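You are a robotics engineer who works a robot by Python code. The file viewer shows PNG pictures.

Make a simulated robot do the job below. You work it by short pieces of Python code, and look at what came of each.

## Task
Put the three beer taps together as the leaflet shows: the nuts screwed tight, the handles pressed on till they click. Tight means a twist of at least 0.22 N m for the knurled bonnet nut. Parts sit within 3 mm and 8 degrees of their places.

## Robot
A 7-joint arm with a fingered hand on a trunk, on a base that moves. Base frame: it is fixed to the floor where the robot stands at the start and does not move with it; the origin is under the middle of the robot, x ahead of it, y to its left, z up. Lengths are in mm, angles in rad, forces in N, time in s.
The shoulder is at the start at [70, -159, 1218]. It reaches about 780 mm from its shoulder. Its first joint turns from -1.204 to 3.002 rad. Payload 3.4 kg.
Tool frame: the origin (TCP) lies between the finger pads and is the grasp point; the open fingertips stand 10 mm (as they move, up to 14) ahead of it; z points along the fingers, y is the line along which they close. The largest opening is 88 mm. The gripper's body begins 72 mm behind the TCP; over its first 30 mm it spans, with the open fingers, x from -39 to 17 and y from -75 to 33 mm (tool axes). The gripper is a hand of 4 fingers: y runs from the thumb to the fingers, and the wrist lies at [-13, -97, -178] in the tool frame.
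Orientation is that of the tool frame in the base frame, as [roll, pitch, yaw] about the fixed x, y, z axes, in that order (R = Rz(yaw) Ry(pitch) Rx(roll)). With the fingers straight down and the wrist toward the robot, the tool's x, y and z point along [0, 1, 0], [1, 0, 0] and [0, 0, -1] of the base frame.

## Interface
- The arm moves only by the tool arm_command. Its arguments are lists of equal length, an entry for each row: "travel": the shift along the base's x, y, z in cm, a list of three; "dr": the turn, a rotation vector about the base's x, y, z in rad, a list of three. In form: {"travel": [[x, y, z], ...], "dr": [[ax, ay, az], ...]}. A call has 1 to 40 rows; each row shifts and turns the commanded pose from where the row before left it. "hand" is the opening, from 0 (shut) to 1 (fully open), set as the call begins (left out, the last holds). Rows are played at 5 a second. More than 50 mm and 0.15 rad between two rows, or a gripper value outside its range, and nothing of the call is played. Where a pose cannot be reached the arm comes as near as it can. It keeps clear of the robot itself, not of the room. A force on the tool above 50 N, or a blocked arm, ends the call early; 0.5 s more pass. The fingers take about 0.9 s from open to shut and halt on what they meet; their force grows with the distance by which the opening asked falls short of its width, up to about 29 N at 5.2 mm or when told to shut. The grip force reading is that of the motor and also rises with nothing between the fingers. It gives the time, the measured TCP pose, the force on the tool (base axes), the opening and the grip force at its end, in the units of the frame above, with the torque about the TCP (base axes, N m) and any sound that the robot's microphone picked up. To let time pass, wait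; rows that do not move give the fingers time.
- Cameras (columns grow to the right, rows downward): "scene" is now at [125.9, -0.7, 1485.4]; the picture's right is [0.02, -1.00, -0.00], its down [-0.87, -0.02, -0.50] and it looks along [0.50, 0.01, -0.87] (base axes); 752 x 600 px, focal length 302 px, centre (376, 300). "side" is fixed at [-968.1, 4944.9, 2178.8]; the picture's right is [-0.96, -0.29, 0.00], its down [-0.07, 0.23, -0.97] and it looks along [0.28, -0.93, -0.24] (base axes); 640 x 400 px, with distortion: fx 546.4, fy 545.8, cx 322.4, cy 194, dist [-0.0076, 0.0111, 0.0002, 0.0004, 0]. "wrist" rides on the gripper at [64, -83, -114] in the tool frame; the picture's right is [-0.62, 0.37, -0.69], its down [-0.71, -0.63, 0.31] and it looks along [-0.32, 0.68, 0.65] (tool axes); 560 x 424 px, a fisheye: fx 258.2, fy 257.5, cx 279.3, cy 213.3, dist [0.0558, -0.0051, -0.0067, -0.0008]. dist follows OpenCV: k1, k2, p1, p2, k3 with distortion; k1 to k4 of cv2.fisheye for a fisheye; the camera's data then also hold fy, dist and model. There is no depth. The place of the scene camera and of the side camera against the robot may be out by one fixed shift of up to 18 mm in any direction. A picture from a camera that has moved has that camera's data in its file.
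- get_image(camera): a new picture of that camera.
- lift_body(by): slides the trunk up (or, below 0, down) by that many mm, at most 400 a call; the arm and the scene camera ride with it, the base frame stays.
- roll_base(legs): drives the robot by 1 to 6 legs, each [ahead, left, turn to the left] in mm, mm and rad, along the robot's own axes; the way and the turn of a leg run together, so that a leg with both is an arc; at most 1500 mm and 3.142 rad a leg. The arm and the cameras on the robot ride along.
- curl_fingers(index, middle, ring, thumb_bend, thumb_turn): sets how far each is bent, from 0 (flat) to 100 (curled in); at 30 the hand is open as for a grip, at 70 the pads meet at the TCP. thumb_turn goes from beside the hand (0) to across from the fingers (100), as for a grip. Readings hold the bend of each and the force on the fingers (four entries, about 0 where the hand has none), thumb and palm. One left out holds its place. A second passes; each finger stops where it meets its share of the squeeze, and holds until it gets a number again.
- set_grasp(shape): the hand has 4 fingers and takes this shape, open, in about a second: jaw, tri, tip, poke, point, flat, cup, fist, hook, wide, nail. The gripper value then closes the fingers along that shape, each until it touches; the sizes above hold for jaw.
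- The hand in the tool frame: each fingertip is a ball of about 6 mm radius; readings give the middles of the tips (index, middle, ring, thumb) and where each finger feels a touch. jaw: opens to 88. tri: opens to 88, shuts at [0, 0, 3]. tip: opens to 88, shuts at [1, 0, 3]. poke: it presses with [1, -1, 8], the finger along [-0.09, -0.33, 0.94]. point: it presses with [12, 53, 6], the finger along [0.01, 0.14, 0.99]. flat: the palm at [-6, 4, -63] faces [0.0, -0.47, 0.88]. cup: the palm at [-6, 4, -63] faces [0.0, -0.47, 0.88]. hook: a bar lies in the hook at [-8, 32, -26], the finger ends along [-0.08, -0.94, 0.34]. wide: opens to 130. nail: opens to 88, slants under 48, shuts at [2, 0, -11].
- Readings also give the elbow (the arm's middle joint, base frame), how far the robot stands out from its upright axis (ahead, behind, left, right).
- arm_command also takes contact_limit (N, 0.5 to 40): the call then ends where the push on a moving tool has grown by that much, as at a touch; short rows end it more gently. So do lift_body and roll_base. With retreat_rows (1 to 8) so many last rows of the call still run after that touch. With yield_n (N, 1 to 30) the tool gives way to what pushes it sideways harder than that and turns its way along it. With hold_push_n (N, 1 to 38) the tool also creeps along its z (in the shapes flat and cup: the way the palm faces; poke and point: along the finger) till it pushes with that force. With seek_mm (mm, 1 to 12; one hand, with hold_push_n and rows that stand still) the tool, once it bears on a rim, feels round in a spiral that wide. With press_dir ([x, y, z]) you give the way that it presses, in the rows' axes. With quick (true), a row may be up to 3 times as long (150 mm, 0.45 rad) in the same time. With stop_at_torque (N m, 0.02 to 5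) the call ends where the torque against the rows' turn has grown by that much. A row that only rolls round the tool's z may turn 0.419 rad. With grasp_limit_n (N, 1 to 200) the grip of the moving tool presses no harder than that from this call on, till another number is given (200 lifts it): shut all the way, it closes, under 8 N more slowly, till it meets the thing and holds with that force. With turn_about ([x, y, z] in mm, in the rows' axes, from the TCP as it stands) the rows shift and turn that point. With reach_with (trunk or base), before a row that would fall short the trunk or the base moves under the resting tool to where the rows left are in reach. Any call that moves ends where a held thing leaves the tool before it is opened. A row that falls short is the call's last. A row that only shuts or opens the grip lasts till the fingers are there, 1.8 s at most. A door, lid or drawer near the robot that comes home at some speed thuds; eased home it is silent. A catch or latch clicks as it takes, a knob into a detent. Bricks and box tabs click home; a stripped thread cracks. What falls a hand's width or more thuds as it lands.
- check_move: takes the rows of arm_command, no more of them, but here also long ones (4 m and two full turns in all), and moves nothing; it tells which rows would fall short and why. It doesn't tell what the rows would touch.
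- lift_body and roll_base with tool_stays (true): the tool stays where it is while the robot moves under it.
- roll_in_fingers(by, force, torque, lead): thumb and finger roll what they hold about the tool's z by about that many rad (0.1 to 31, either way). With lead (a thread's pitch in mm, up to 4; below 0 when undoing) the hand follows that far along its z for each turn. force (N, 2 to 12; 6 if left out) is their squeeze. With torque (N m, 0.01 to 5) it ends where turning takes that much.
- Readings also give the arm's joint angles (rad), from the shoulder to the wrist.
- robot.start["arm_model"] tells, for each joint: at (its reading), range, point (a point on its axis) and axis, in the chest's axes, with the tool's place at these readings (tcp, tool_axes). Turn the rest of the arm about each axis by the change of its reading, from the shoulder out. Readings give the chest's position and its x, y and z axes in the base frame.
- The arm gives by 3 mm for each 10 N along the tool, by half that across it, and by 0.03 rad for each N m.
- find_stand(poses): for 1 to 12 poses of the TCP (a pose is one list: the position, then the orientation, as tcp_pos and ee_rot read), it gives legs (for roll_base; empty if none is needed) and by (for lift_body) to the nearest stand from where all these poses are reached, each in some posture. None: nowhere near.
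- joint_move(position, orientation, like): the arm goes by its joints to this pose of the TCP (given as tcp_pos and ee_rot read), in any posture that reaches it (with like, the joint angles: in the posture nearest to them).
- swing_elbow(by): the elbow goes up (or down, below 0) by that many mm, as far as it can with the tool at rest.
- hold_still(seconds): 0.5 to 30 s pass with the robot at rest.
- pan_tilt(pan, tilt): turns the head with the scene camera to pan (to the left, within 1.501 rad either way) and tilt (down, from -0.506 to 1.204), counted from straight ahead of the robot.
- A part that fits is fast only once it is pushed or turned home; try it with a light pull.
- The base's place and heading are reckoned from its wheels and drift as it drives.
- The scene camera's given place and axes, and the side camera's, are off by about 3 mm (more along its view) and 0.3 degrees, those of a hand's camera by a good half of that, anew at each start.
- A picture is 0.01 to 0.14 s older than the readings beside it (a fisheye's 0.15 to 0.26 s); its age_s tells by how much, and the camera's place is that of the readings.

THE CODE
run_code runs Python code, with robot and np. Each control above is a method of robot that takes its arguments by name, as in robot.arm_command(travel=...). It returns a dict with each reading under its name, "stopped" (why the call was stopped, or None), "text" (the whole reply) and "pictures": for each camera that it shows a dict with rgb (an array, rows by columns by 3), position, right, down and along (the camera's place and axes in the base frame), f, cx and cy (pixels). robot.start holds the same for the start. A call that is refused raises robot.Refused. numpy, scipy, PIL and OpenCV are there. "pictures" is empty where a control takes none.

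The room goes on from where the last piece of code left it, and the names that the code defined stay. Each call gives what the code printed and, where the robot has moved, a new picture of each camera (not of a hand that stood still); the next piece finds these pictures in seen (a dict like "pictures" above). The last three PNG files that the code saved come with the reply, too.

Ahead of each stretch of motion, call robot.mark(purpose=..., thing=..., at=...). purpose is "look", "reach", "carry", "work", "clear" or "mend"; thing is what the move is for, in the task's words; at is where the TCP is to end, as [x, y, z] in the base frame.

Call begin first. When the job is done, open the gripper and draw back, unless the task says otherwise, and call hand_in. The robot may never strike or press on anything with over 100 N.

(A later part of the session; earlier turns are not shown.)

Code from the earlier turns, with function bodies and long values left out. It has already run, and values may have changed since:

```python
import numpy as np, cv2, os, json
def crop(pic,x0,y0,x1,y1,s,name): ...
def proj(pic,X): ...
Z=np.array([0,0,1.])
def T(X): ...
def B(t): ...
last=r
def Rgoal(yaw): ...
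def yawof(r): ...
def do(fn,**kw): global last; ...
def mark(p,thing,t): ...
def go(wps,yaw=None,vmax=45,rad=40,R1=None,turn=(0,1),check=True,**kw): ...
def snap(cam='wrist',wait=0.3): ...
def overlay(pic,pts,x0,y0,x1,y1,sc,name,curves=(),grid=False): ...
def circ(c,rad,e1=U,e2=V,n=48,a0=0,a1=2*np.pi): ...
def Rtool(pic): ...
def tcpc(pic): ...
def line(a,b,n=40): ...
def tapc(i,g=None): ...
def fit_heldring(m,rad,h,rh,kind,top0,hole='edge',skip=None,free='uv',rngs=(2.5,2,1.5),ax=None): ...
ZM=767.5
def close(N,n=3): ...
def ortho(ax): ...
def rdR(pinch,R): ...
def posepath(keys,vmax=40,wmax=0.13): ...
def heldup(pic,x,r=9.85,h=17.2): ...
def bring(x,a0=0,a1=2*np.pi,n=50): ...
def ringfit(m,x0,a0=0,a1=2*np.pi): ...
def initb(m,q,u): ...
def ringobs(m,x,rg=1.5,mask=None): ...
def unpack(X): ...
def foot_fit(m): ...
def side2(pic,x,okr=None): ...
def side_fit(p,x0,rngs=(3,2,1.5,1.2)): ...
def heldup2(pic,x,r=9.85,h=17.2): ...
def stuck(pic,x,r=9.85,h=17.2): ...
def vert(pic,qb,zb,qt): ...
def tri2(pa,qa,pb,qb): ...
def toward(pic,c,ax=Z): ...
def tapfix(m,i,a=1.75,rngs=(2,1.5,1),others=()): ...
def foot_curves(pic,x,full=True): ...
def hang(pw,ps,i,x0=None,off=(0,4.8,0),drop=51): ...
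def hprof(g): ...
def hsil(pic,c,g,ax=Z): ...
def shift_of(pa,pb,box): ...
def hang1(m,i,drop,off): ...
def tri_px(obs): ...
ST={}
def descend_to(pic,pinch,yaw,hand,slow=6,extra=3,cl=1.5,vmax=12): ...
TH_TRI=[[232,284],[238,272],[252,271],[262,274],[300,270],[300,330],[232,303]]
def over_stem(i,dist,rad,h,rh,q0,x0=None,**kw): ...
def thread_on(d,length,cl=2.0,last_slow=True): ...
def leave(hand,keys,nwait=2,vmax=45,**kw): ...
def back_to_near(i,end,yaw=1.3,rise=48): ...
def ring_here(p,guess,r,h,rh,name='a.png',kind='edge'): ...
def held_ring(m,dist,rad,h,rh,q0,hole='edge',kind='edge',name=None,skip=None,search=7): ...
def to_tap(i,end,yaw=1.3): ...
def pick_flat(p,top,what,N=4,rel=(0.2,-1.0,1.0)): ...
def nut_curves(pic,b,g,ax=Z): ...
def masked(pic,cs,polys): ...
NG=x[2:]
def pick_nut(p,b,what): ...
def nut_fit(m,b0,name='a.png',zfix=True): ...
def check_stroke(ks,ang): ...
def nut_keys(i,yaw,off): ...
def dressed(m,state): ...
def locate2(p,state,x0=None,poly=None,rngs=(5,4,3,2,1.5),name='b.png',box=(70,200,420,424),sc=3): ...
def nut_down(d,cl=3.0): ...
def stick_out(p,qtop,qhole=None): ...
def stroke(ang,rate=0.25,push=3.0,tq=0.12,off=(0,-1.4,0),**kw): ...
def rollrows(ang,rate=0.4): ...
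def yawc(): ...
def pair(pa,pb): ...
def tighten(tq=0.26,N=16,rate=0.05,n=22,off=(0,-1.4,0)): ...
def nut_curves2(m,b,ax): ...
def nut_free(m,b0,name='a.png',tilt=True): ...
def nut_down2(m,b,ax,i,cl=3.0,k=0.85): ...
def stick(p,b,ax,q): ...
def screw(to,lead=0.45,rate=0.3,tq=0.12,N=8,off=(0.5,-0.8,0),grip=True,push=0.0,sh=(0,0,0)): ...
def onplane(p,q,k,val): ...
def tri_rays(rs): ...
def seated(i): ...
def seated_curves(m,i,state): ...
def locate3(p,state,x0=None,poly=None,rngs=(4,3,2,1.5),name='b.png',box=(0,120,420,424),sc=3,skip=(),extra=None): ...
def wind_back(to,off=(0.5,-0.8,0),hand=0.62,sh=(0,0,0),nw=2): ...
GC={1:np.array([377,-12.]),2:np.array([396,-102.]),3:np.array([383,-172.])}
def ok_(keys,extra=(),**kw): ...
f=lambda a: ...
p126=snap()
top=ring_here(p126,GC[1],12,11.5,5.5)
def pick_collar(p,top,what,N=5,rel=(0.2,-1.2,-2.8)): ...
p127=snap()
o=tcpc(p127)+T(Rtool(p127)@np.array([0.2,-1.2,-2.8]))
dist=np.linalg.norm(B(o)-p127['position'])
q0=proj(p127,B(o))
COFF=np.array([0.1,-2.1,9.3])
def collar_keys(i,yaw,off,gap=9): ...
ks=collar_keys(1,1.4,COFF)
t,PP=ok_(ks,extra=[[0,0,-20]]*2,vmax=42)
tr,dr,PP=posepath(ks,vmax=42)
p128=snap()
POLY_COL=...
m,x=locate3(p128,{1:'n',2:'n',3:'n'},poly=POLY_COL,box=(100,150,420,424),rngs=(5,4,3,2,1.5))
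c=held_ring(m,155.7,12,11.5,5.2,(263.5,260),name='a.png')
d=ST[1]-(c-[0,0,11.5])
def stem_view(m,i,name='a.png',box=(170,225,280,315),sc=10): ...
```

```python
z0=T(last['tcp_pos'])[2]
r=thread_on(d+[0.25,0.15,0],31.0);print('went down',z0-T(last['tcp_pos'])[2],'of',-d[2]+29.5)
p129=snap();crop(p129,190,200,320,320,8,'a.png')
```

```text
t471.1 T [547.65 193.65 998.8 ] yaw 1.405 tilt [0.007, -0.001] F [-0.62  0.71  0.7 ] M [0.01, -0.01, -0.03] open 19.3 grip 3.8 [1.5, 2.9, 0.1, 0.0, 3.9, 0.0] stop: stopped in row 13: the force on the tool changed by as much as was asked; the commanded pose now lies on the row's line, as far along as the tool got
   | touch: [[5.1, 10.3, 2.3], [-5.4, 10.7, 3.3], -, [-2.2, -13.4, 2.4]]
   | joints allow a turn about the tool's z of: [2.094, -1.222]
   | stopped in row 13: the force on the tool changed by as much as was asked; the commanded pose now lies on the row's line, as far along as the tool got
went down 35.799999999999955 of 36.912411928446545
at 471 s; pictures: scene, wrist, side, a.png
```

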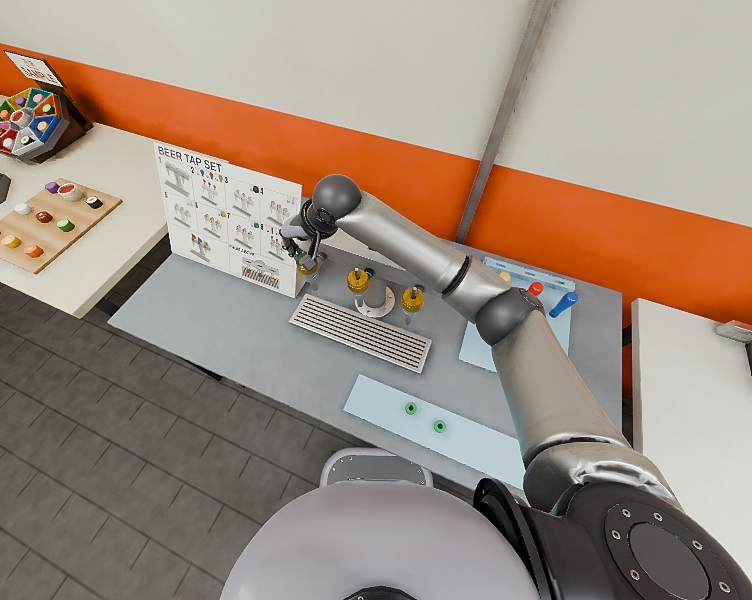

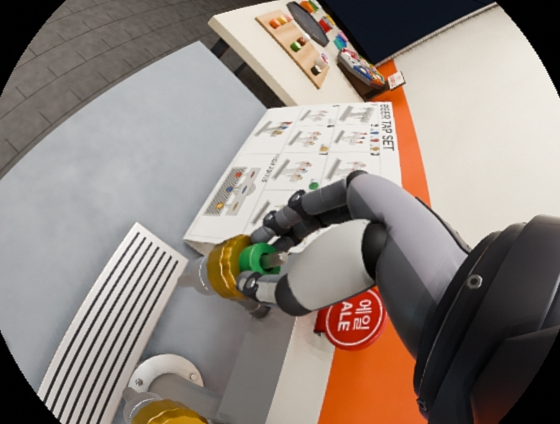

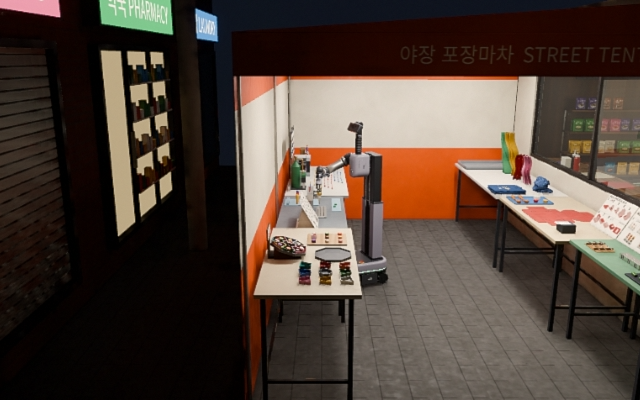

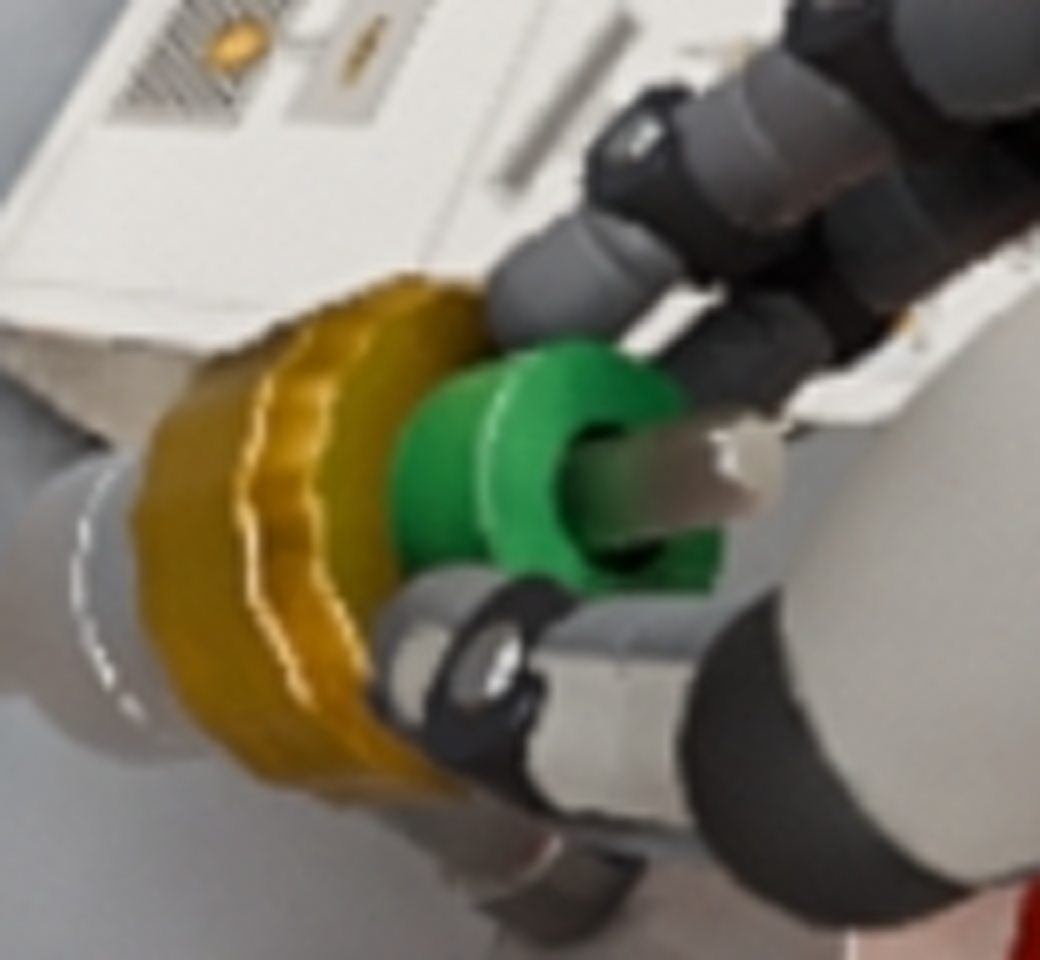

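```python
P0=T(last['tcp_pos']);y0=yawc()
for yw in (1.4,1.3,1.55):
    end=rdR(np.r_[GC[2],803.],Rgoal(yw))
    for mid in ([((490,125,1015),y0,0),((455,20,915),yw,0)],[((495,120,1020),y0,0),((470,10,915),yw,0),((440,-65,850),yw,0)]):
        keys=[(P0+[0,0,22],y0,0),(P0+[-12,-10,42],y0,0)]+mid+[(end+[10,14,24],yw,0),(end,yw,0)]
        t,PP=ok_(keys,extra=[[0,0,-24]],vmax=45);print(yw,t[:120])
        if t.startswith('every'):break
    if t.startswith('every'):break
assert t.startswith('every')
mark('reach','second green collar',end)
leave(0.45,keys)
p130=snap();top=ring_here(p130,GC[2],12,11.5,5.5)
```

```text
1.4 every row is in reach
[[548.0, 194.0, 999.0], [548.0, 194.0, 1015.0], [535.0, 183.0, 1041.0], [509.0, 154.0, 1038.0], [490.0, 125.0, 1015.0], [477.0, 98.0, 988.0], [468.0, 70.0, 960.0], [461.0, 41.0, 932.0], [452.0, 9.0, 907.0], [439.0, -24.0, 886.0], [425.0, -56.0, 864.0], [410.0, -83.0, 838.0], [401.0, -98.0, 817.0], [396.0, -104.0, 805.0]]
t476.1 T [ 396.99 -102.45  807.8 ] yaw 1.396 tilt [-0.001, -0.002] F [ 0.55 -0.59  0.3 ] M [-0.03, -0.01, -0.02] open 39.3 grip 0.0 [0.1, 0.0, 0.0, 0.1, 0.0, 0.1] stop: None
   | joints allow a turn about the tool's z of: [0.175, -5.236]
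top [ 396.23 -100.41  779.  ] rel [ -0.22  -0.35 -25.62]
at 476 s; pictures: scene, wrist, side, a.png
```

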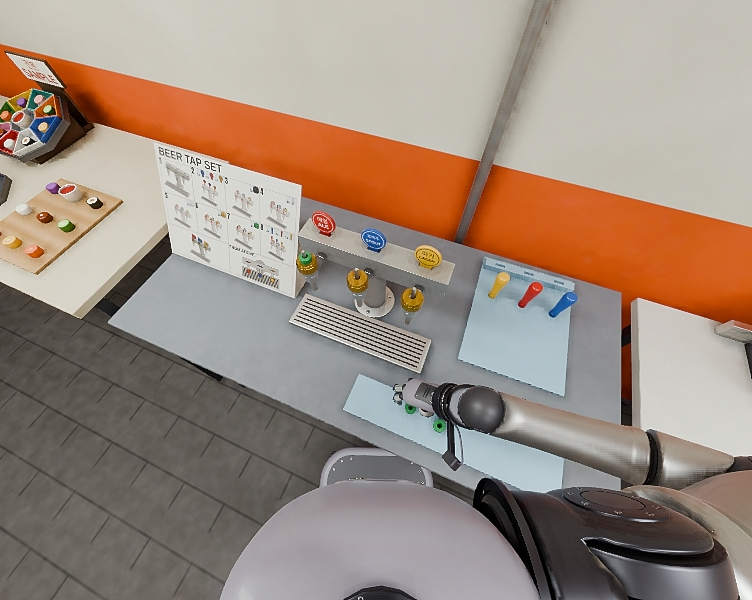

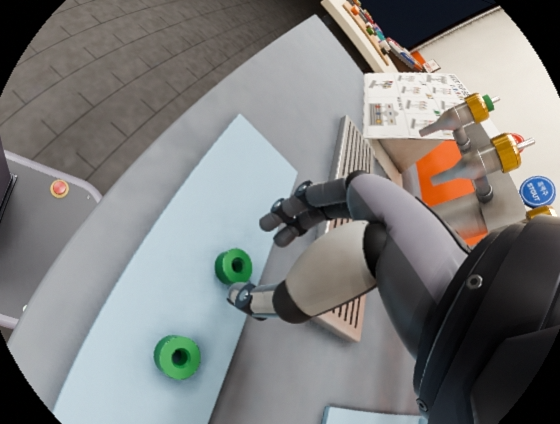

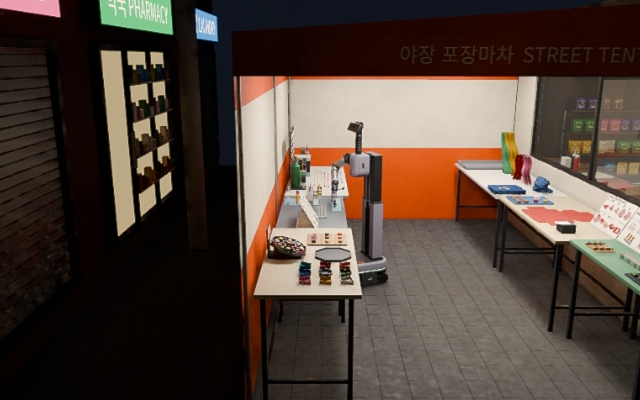

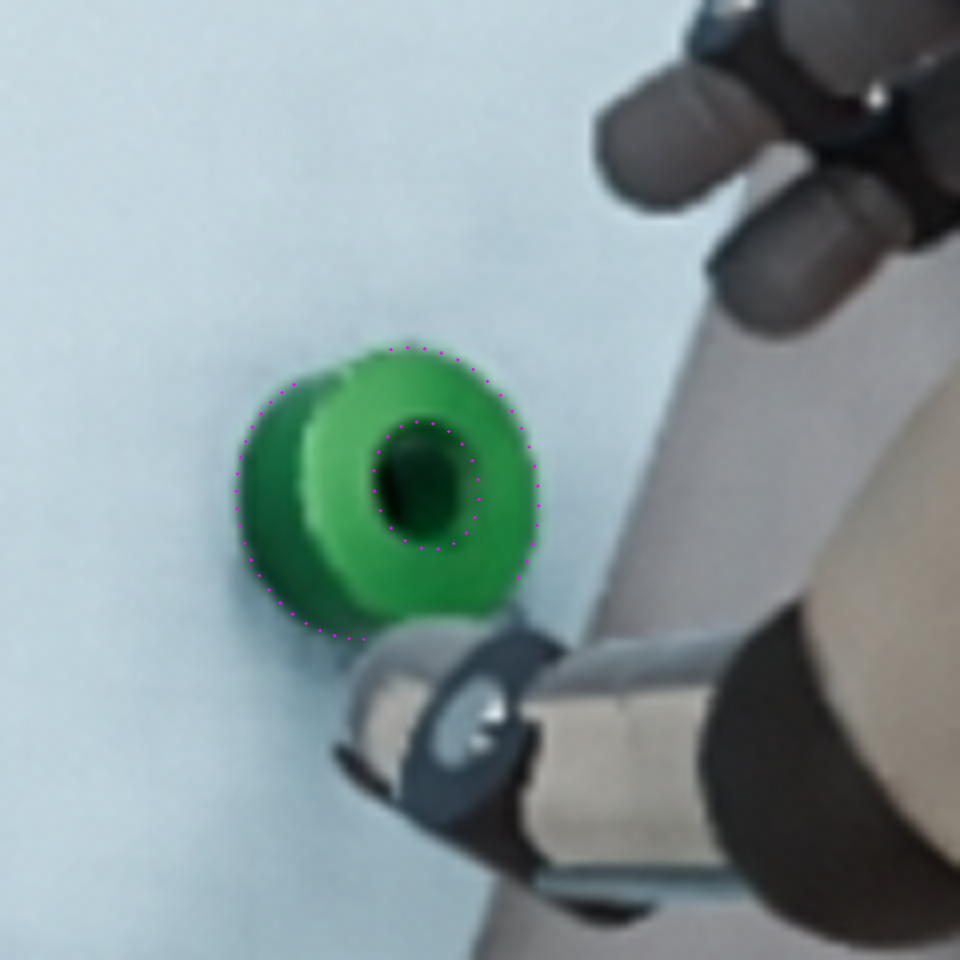

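```python
pick_collar(p130,top,'second green collar')
p131=snap()
o=np.r_[tcpc(p131)[:2]+T(Rtool(p131)@np.array([0.1,-2.1,0]))[:2],ZM+11.5];dist=np.linalg.norm(B(o)-p131['position']);print(dist,tcpc(p131))
c=held_ring(p131,dist,12,11.5,5.4,(263.5,260),name='a.png')
ks=collar_keys(2,1.4,COFF);t,PP=ok_(ks,extra=[[0,0,-20]]*2,vmax=42);print(t);print(PP.round(0).tolist())
```

```text
t477.7 T [ 396.78 -101.44  777.9 ] yaw 1.396 tilt [-0.001, -0.002] F [-0.06 -0.19 -1.2 ] M [-0.01, -0.02, -0.01] open 39.3 grip 0.0 [0.1, 0.2, 0.0, 0.0, 0.0, 0.0] stop: None
   | joints allow a turn about the tool's z of: [0.175, -5.236]
t479.5 T [ 396.4  -101.32  778.  ] yaw 1.396 tilt [-0.001, -0.002] F [-0.04  0.22 -0.5 ] M [-0.01, 0.02, 0.02] open 17.0 grip 4.9 [3.1, 2.7, 0.1, 0.1, 5.2, 0.1] stop: None
   | mean force: [0.11, -0.08, 0.33]
   | touch: [[5.9, 7.3, 3.6], [-7.0, 9.9, 2.5], -, [-1.1, -12.7, 2.1]]
   | joints allow a turn about the tool's z of: [0.175, -5.236]
   tips [[6.4, 11.2, 3.5], [-8.1, 14.2, 3.1], [-20.9, -6.5, -51.3], [0.2, -17.2, 2.4]]
154.94710596786015 [396.14 -99.46 776.16]
held [ 396.6  -101.95  779.34] px [265.47 261.03] dims [-0.01  0.    0.24] tool [-0.88 -2.38 -3.18]
every row is in reach
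[[396.0, -101.0, 778.0], [399.0, -99.0, 794.0], [410.0, -89.0, 824.0], [428.0, -70.0, 855.0], [448.0, -47.0, 884.0], [462.0, -25.0, 916.0], [474.0, -5.0, 951.0], [484.0, 13.0, 987.0], [496.0, 32.0, 1022.0], [517.0, 56.0, 1047.0], [538.0, 73.0, 1042.0], [547.0, 81.0, 1036.0]]
at 480 s; pictures: scene, wrist, side, a.png
```

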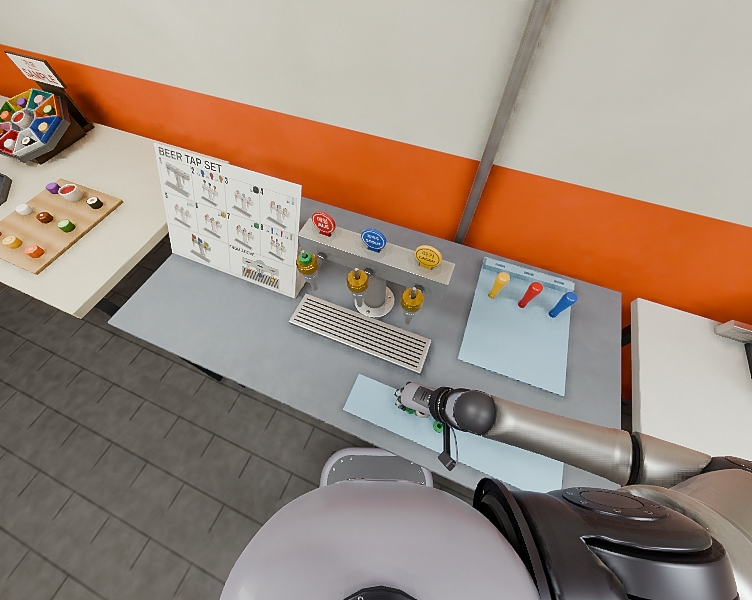

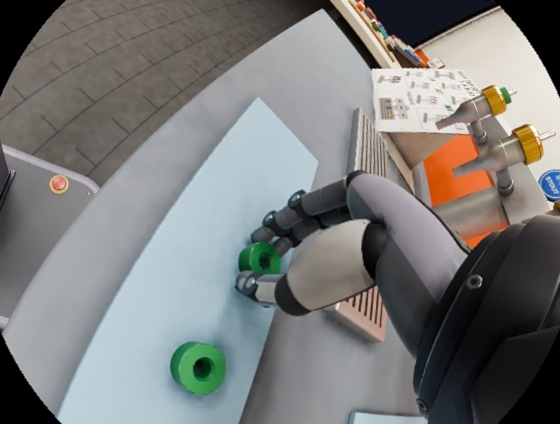

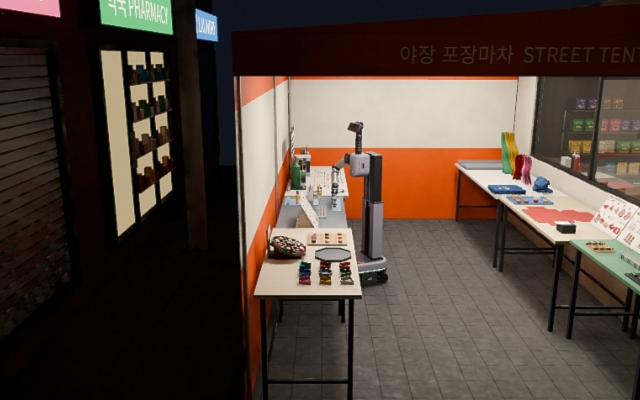

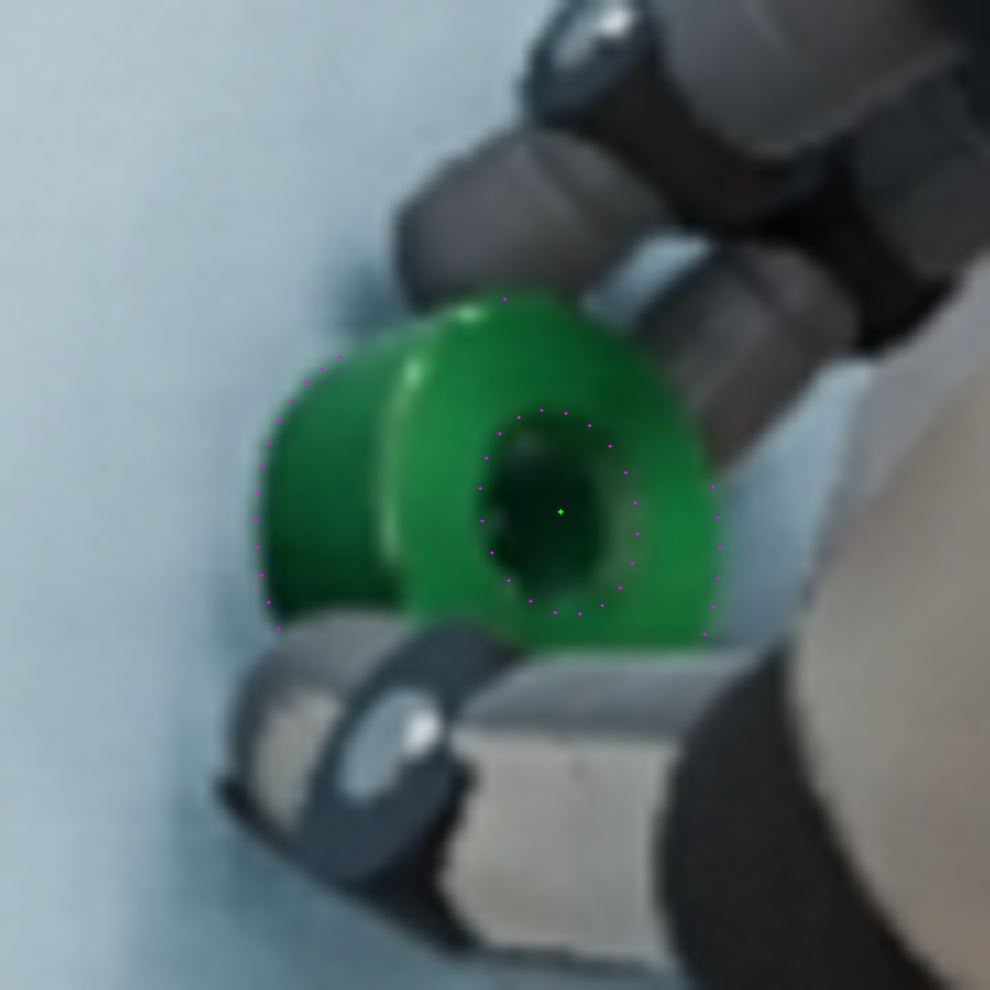

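```python
ks=collar_keys(2,1.4,np.array([-0.8,-2.4,8.3]))
mark('carry','second green collar to tap 2',ks[-1][0]+[0,0,-38])
tr,dr,PP=posepath(ks,vmax=42);do('arm_command',travel=tr,dr=dr)
p132=snap()
m,x=locate3(p132,{1:'n',2:'n',3:'n'},poly=POLY_COL,box=(100,120,420,424),rngs=(5,4,3,2,1.5),skip=(1,))
c=held_ring(m,155.0,12,11.5,5.4,(265.5,261),name='c.png');d=ST[2]-(c-[0,0,11.5]);print('bottom to stem top',d)
stem_view(m,2)
```

```text
t482.9 T [ 546.93   82.19 1034.  ] yaw 1.402 tilt [-0.001, -0.0] F [ 0.82 -0.04 -0.6 ] M [0.0, 0.02, 0.0] open 16.9 grip 5.0 [2.5, 2.7, 0.0, 0.0, 4.9, 0.1] stop: None
   | touch: [[4.4, 8.7, 3.4], [-6.8, 10.2, 2.9], -, [-0.4, -12.6, 1.7]]
   | joints allow a turn about the tool's z of: [3.142, -2.967]
fit [-0.69  1.06 -0.71  0.01 -0.    0.  ] med px 0.20
corr [-0.69  1.06 -0.71] [ 5.77 -5.59  3.28] pinch [ 546.12   83.77 1031.37]
held [ 547.09   81.03 1034.69] px [266.1  261.74] dims [0.02 0.06 0.11] tool [-1.41 -2.53 -3.32]
bottom to stem top [-0.67  1.42 -7.7 ]
at 483 s; pictures: scene, wrist, side, b.png, c.png, a.png
```

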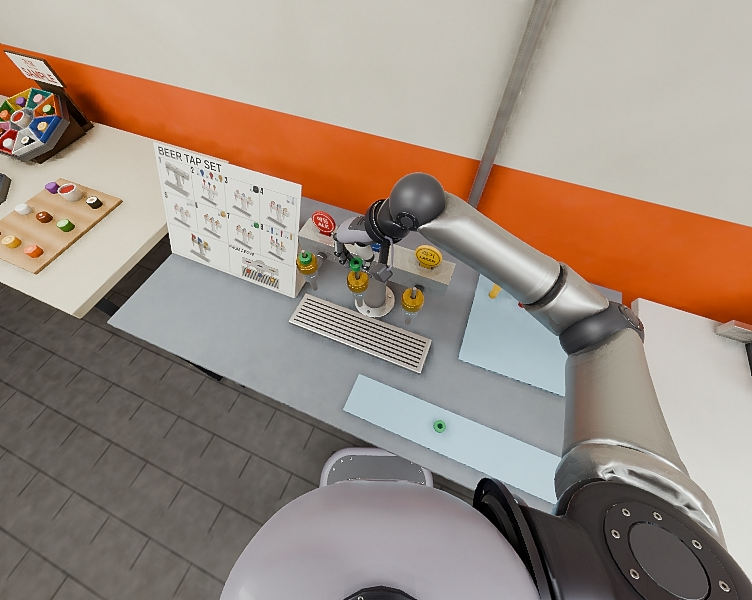

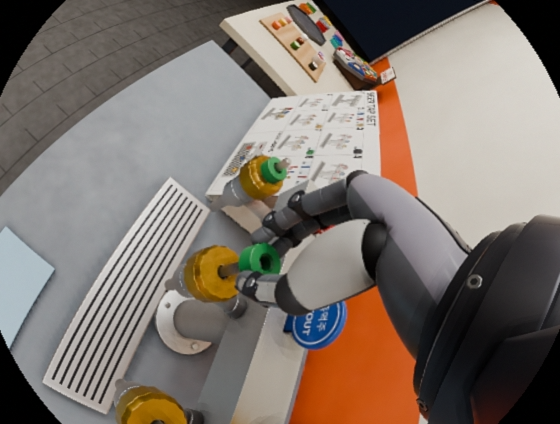

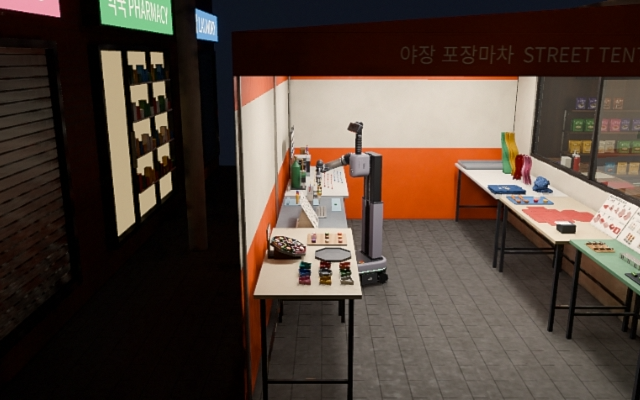

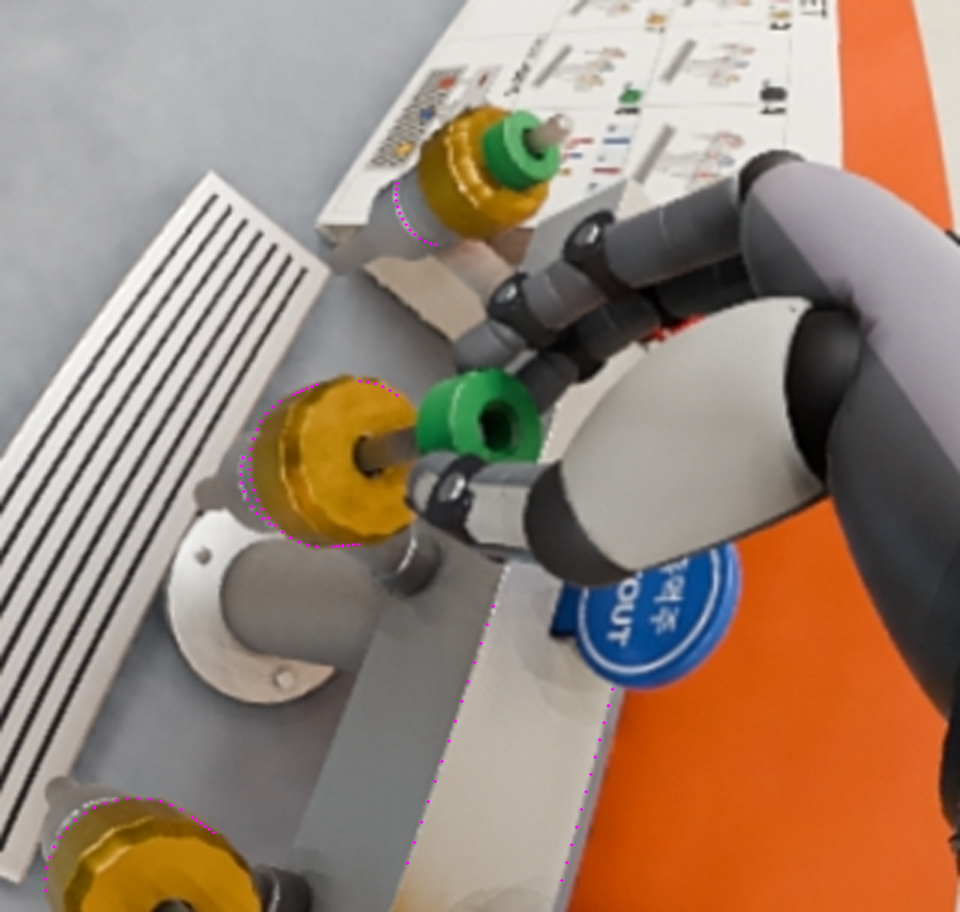

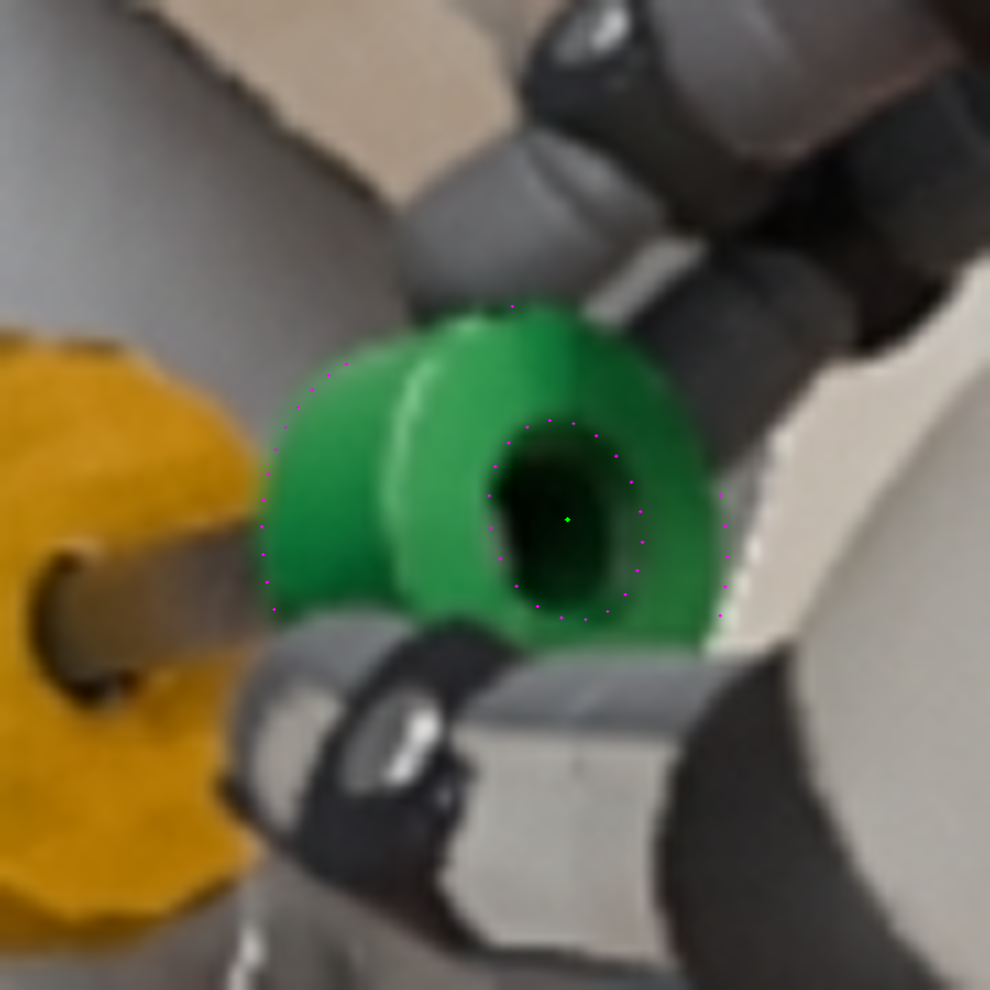

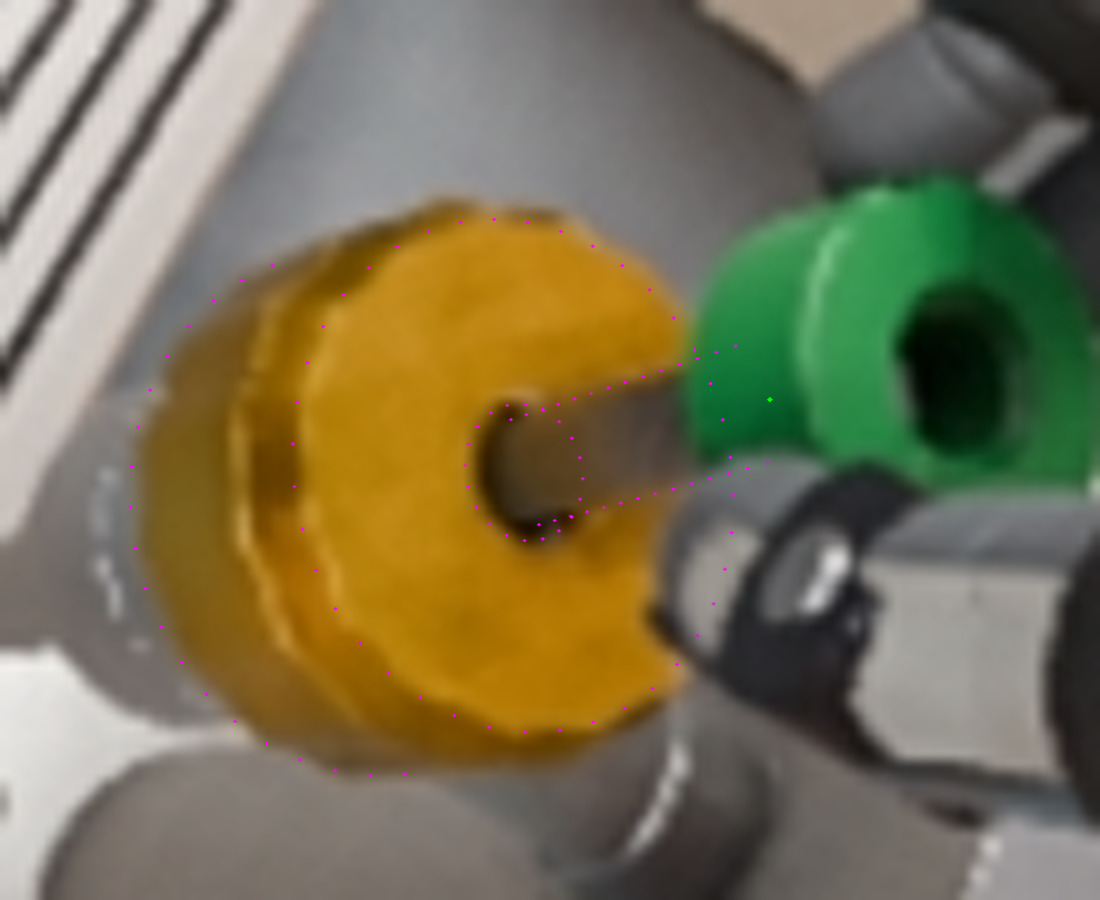

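```python
z0=T(last['tcp_pos'])[2]
r=thread_on(np.array([-0.2,1.2,d[2]]),31.0);print('went down',z0-T(last['tcp_pos'])[2],'of',-d[2]+29.5)
p133=snap();crop(p133,190,200,320,320,8,'a.png')
```

```text
t486.4 T [546.71  82.15 998.  ] yaw 1.405 tilt [-0.002, 0.001] F [-0.78 -0.49  1.9 ] M [0.01, 0.01, 0.02] open 17.4 grip 5.1 [3.9, 2.9, 0.1, 0.0, 5.3, 0.0] stop: stopped in row 13: the force on the tool changed by as much as was asked; the commanded pose now lies on the row's line, as far along as the tool got
   | touch: [[5.5, 10.2, 5.2], [-6.9, 9.9, 2.5], -, [-0.2, -13.6, 2.3]]
   | joints allow a turn about the tool's z of: [2.793, -2.967]
   | stopped in row 13: the force on the tool changed by as much as was asked; the commanded pose now lies on the row's line, as far along as the tool got
went down 36.0 of 37.202812800950255
at 486 s; pictures: scene, wrist, side, a.png
```

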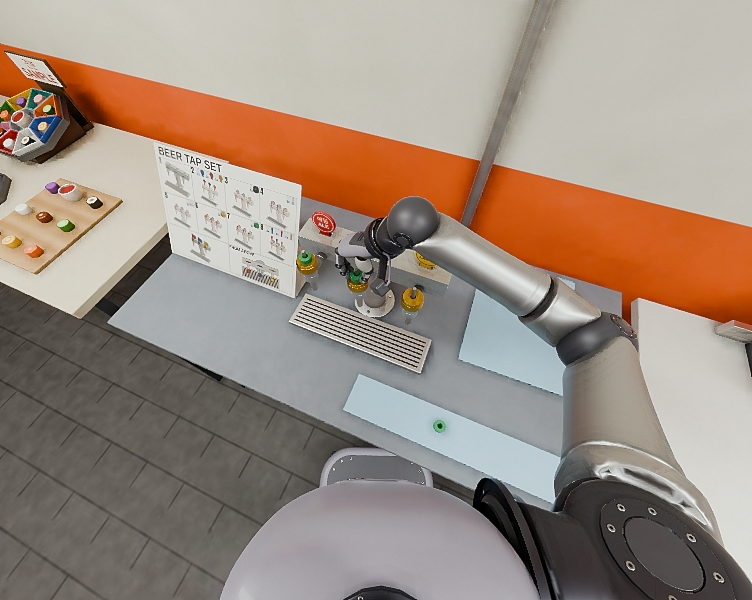

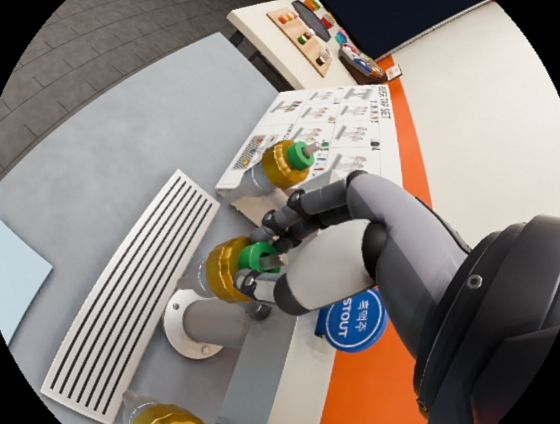

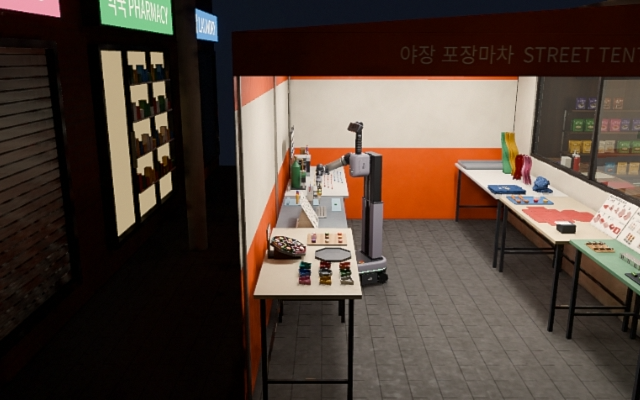

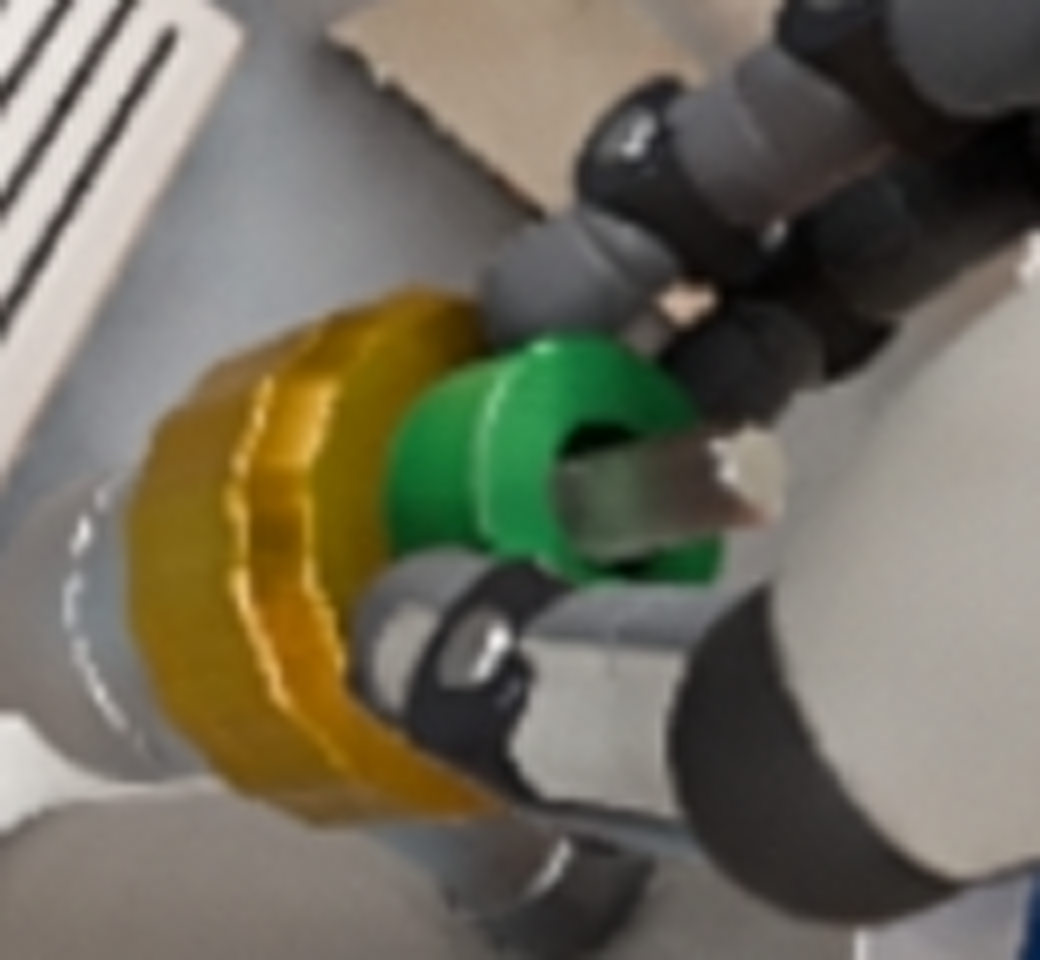

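```python
P0=T(last['tcp_pos']);y0=yawc();good=False
for mid in ([((495,20,1020),y0,0),((465,-70,920),0,0)],[((500,15,1025),y0,0),((480,-80,930),0,0),((445,-150,855),0,0)],[((506,0,1035),y0,0),((495,-100,960),0,0),((475,-190,870),0,0)]):
    for yw in (1.4,1.3,1.2):
        end=rdR(np.r_[GC[3],803.],Rgoal(yw))
        md=[mid[0]]+[(a,yw,0) for a,_,_ in mid[1:]]
        keys=[(P0+[0,0,22],y0,0),(P0+[-12,-10,42],y0,0)]+md+[(end+[14,6,20],yw,0),(end,yw,0)]
        t,PP=ok_(keys,extra=[[0,0,-24]],vmax=45);print(yw,t[:120])
        if t.startswith('every'):good=True;break
    if good:break
assert good
print(PP.round(0).tolist())
```

```text
1.4 every row is in reach
[[547.0, 82.0, 998.0], [547.0, 83.0, 1015.0], [532.0, 70.0, 1042.0], [507.0, 38.0, 1035.0], [489.0, 9.0, 1009.0], [479.0, -19.0, 978.0], [472.0, -46.0, 945.0], [463.0, -75.0, 915.0], [449.0, -107.0, 890.0], [430.0, -137.0, 866.0], [407.0, -161.0, 839.0], [391.0, -171.0, 817.0], [383.0, -174.0, 805.0]]
at 486 s; pictures: scene, wrist, side
```

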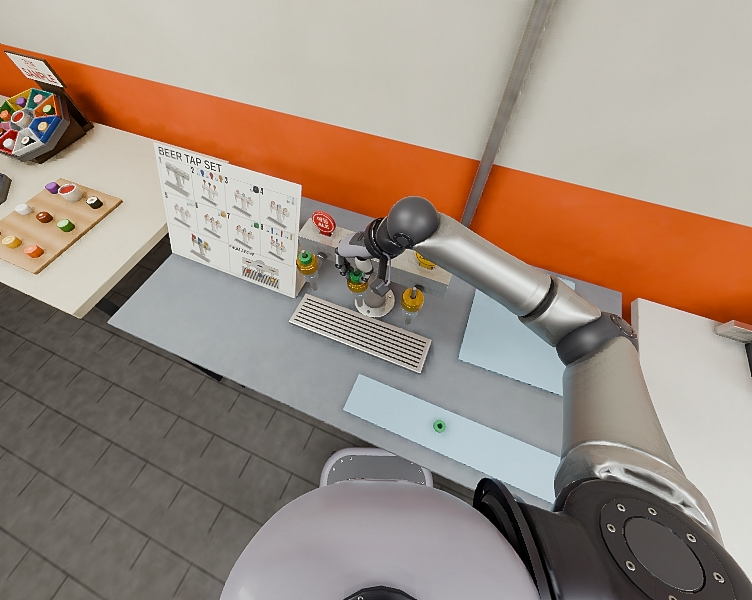

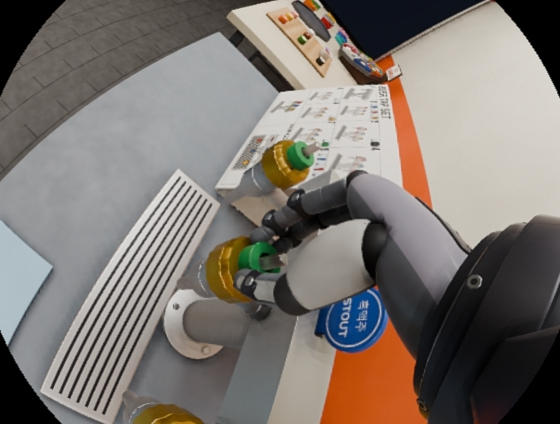

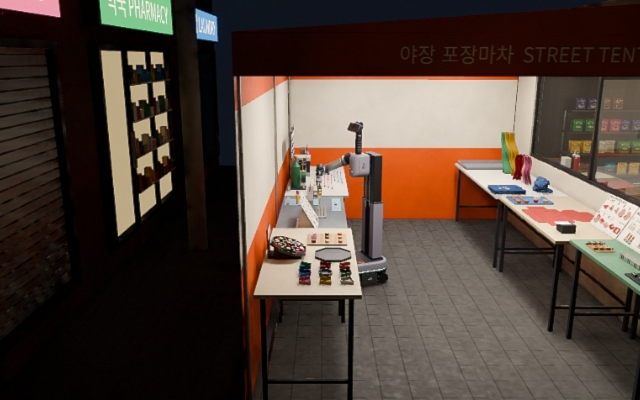

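```python
mark('reach','third green collar',end)
leave(0.45,keys)
p134=snap();top=ring_here(p134,GC[3],12,11.5,5.5)
```

```text
[[547.0, 82.0, 998.0], [547.0, 83.0, 1015.0], [532.0, 70.0, 1042.0], [507.0, 38.0, 1035.0], [489.0, 9.0, 1009.0], [479.0, -19.0, 978.0], [472.0, -46.0, 945.0], [463.0, -75.0, 915.0], [449.0, -107.0, 890.0], [430.0, -137.0, 866.0], [407.0, -161.0, 839.0], [391.0, -171.0, 817.0], [383.0, -174.0, 805.0]]
t491.5 T [ 380.61 -174.5   808.5 ] yaw 1.402 tilt [0.001, 0.002] F [0.18 0.26 0.6 ] M [0.02, -0.02, 0.02] open 39.0 grip 0.1 [0.0, 0.0, 0.1, 0.0, 0.0, 0.0] stop: None
   | joints allow a turn about the tool's z of: [0.0, 0.0]
top [ 383.91 -171.44  779.  ] rel [  1.85   3.23 -27.65]
at 492 s; pictures: scene, wrist, side, a.png
```

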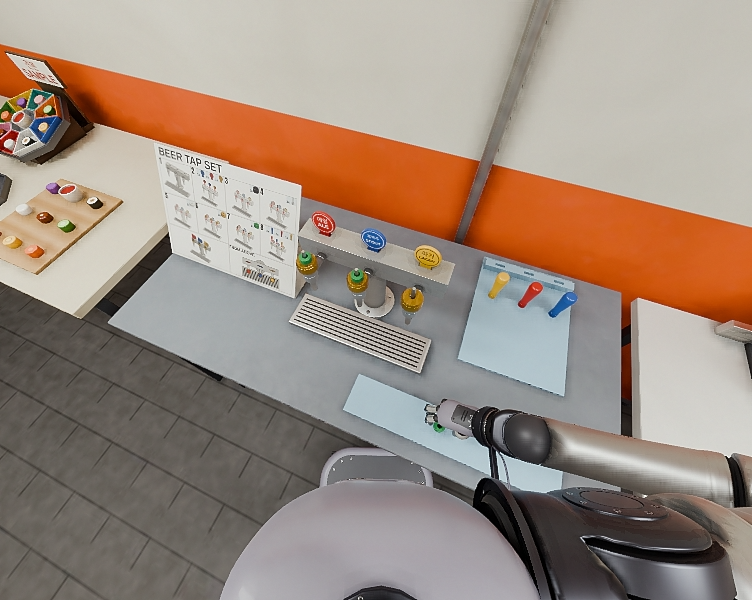

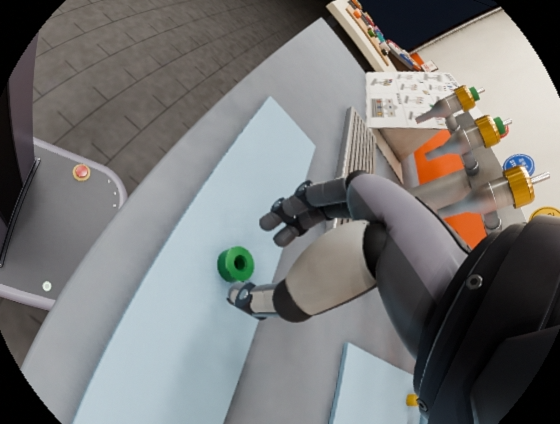

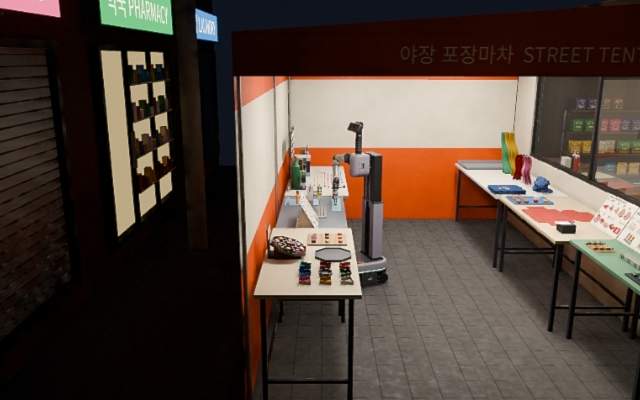

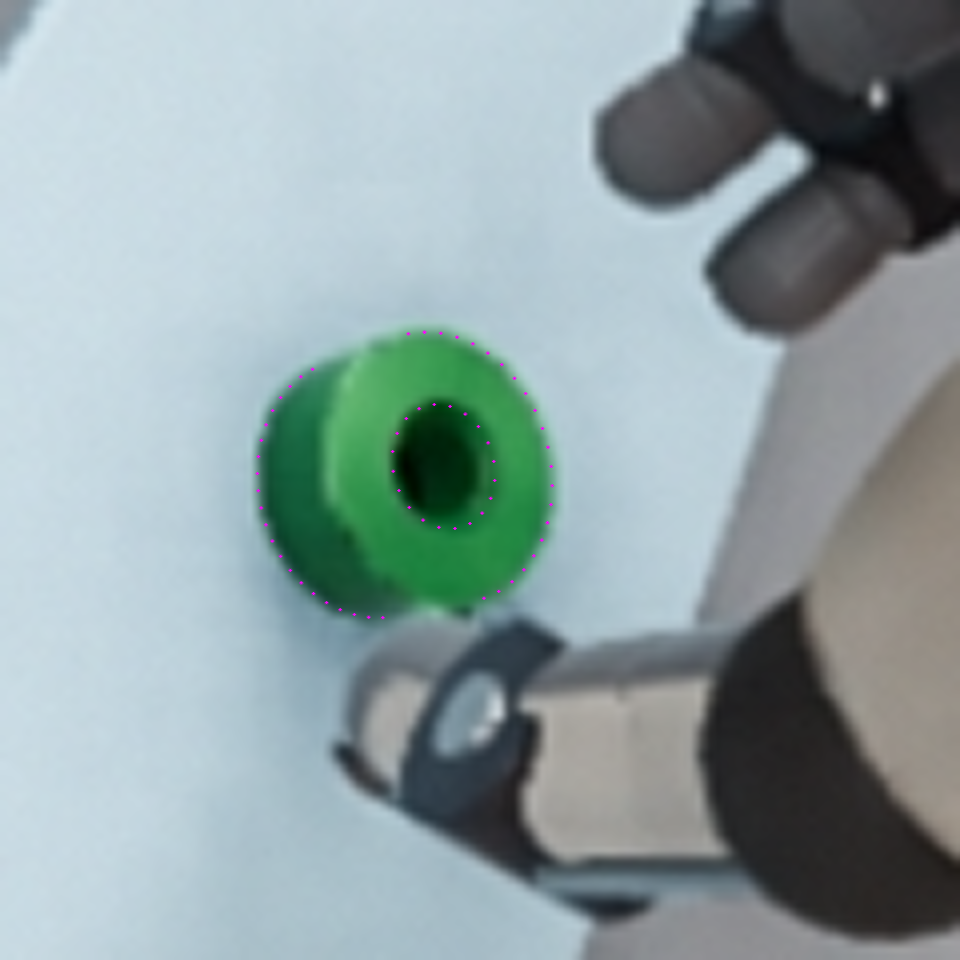

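```python
sk=[[225,292],[234,281],[252,280],[262,284],[300,278],[300,330],[225,310]]
for p,g in((p126,(376.57,-13.19)),(p130,(396.23,-100.41)),(p134,(383.91,-171.44))):
    tz,_=fit_heldring(p,12,11.5,5.5,'edge',np.r_[g,779.],skip=sk,free='uvz',rngs=(2,1.5,1));print(tz,tz-tcpc(p),T(p['tcp']))
top2=top+0.5*(tz-top);print(top2)
pick_collar(p134,top2,'third green collar')
p135=snap()
o=np.r_[tcpc(p135)[:2]+T(Rtool(p135)@np.array([0.1,-2.1,0]))[:2],ZM+11.5];dist=np.linalg.norm(B(o)-p135['position']);print(dist,tcpc(p135))
c=held_ring(p135,dist,12,11.5,5.4,(264.5,260.5),name='a.png')
ks=collar_keys(3,1.4,np.array([-0.6,-2.3,8.8]));t,PP=ok_(ks,extra=[[0,0,-20]]*2,vmax=42);print(t);print(PP.round(0).tolist())
```

```text
[377.01 -12.73 778.05] [ -0.57   0.9  -23.98] [377.05 -15.83 805.4 ]
[ 396.03 -100.65  779.43] [ -0.41  -0.6  -25.19] [ 396.99 -102.45  807.8 ]
[ 383.18 -172.21  780.47] [  1.12   2.47 -26.18] [ 380.61 -174.5   808.5 ]
[ 383.54 -171.83  779.74]
t493.1 T [ 385.72 -170.11  778.2 ] yaw 1.400 tilt [0.001, 0.002] F [ 1.   -1.87  3.5 ] M [-0.08, 0.03, 0.0] open 39.5 grip 0.1 [0.7, 0.2, 0.1, 0.0, 3.2, 0.1] stop: None
   | touch: [[11.2, 27.5, 10.6], [-11.4, 24.9, 9.7], -, [3.2, -29.9, 10.5]]
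   | joints allow a turn about the tool's z of: [0.0, 0.0]
t494.3 T [ 385.09 -169.08  778.7 ] yaw 1.402 tilt [0.001, 0.0] F [ 0.19 -1.1   6.5 ] M [-0.03, -0.02, -0.02] open 11.1 grip 4.9 [5.6, 1.0, 0.0, 0.0, 5.2, 0.0] stop: None
   | mean force: [0.08, -1.12, 6.26]
   | touch: [[4.8, 8.7, 8.1], [-5.0, 6.7, 3.4], -, [1.5, -20.1, 5.6]]
   | joints allow a turn about the tool's z of: [0.0, 0.0]
   tips [[8.9, 9.3, 4.0], [-7.2, 10.3, 4.1], [-21.1, -6.1, -47.3], [0.8, -21.2, 4.0]]
154.8301438425044 [ 383.46 -167.77  775.99]
held [ 382.69 -171.99  777.43] px [261.27 262.9 ] dims [0.26 0.05 0.41] tool [ 0.06 -4.28 -1.45]
every row is in reach
[[385.0, -169.0, 779.0], [390.0, -167.0, 794.0], [408.0, -163.0, 822.0], [439.0, -158.0, 848.0], [470.0, -151.0, 874.0], [491.0, -142.0, 908.0], [501.0, -129.0, 946.0], [507.0, -113.0, 983.0], [514.0, -94.0, 1019.0], [527.0, -67.0, 1047.0], [540.0, -44.0, 1043.0], [546.0, -34.0, 1036.0]]
at 494 s; pictures: scene, wrist, side, a.png
```

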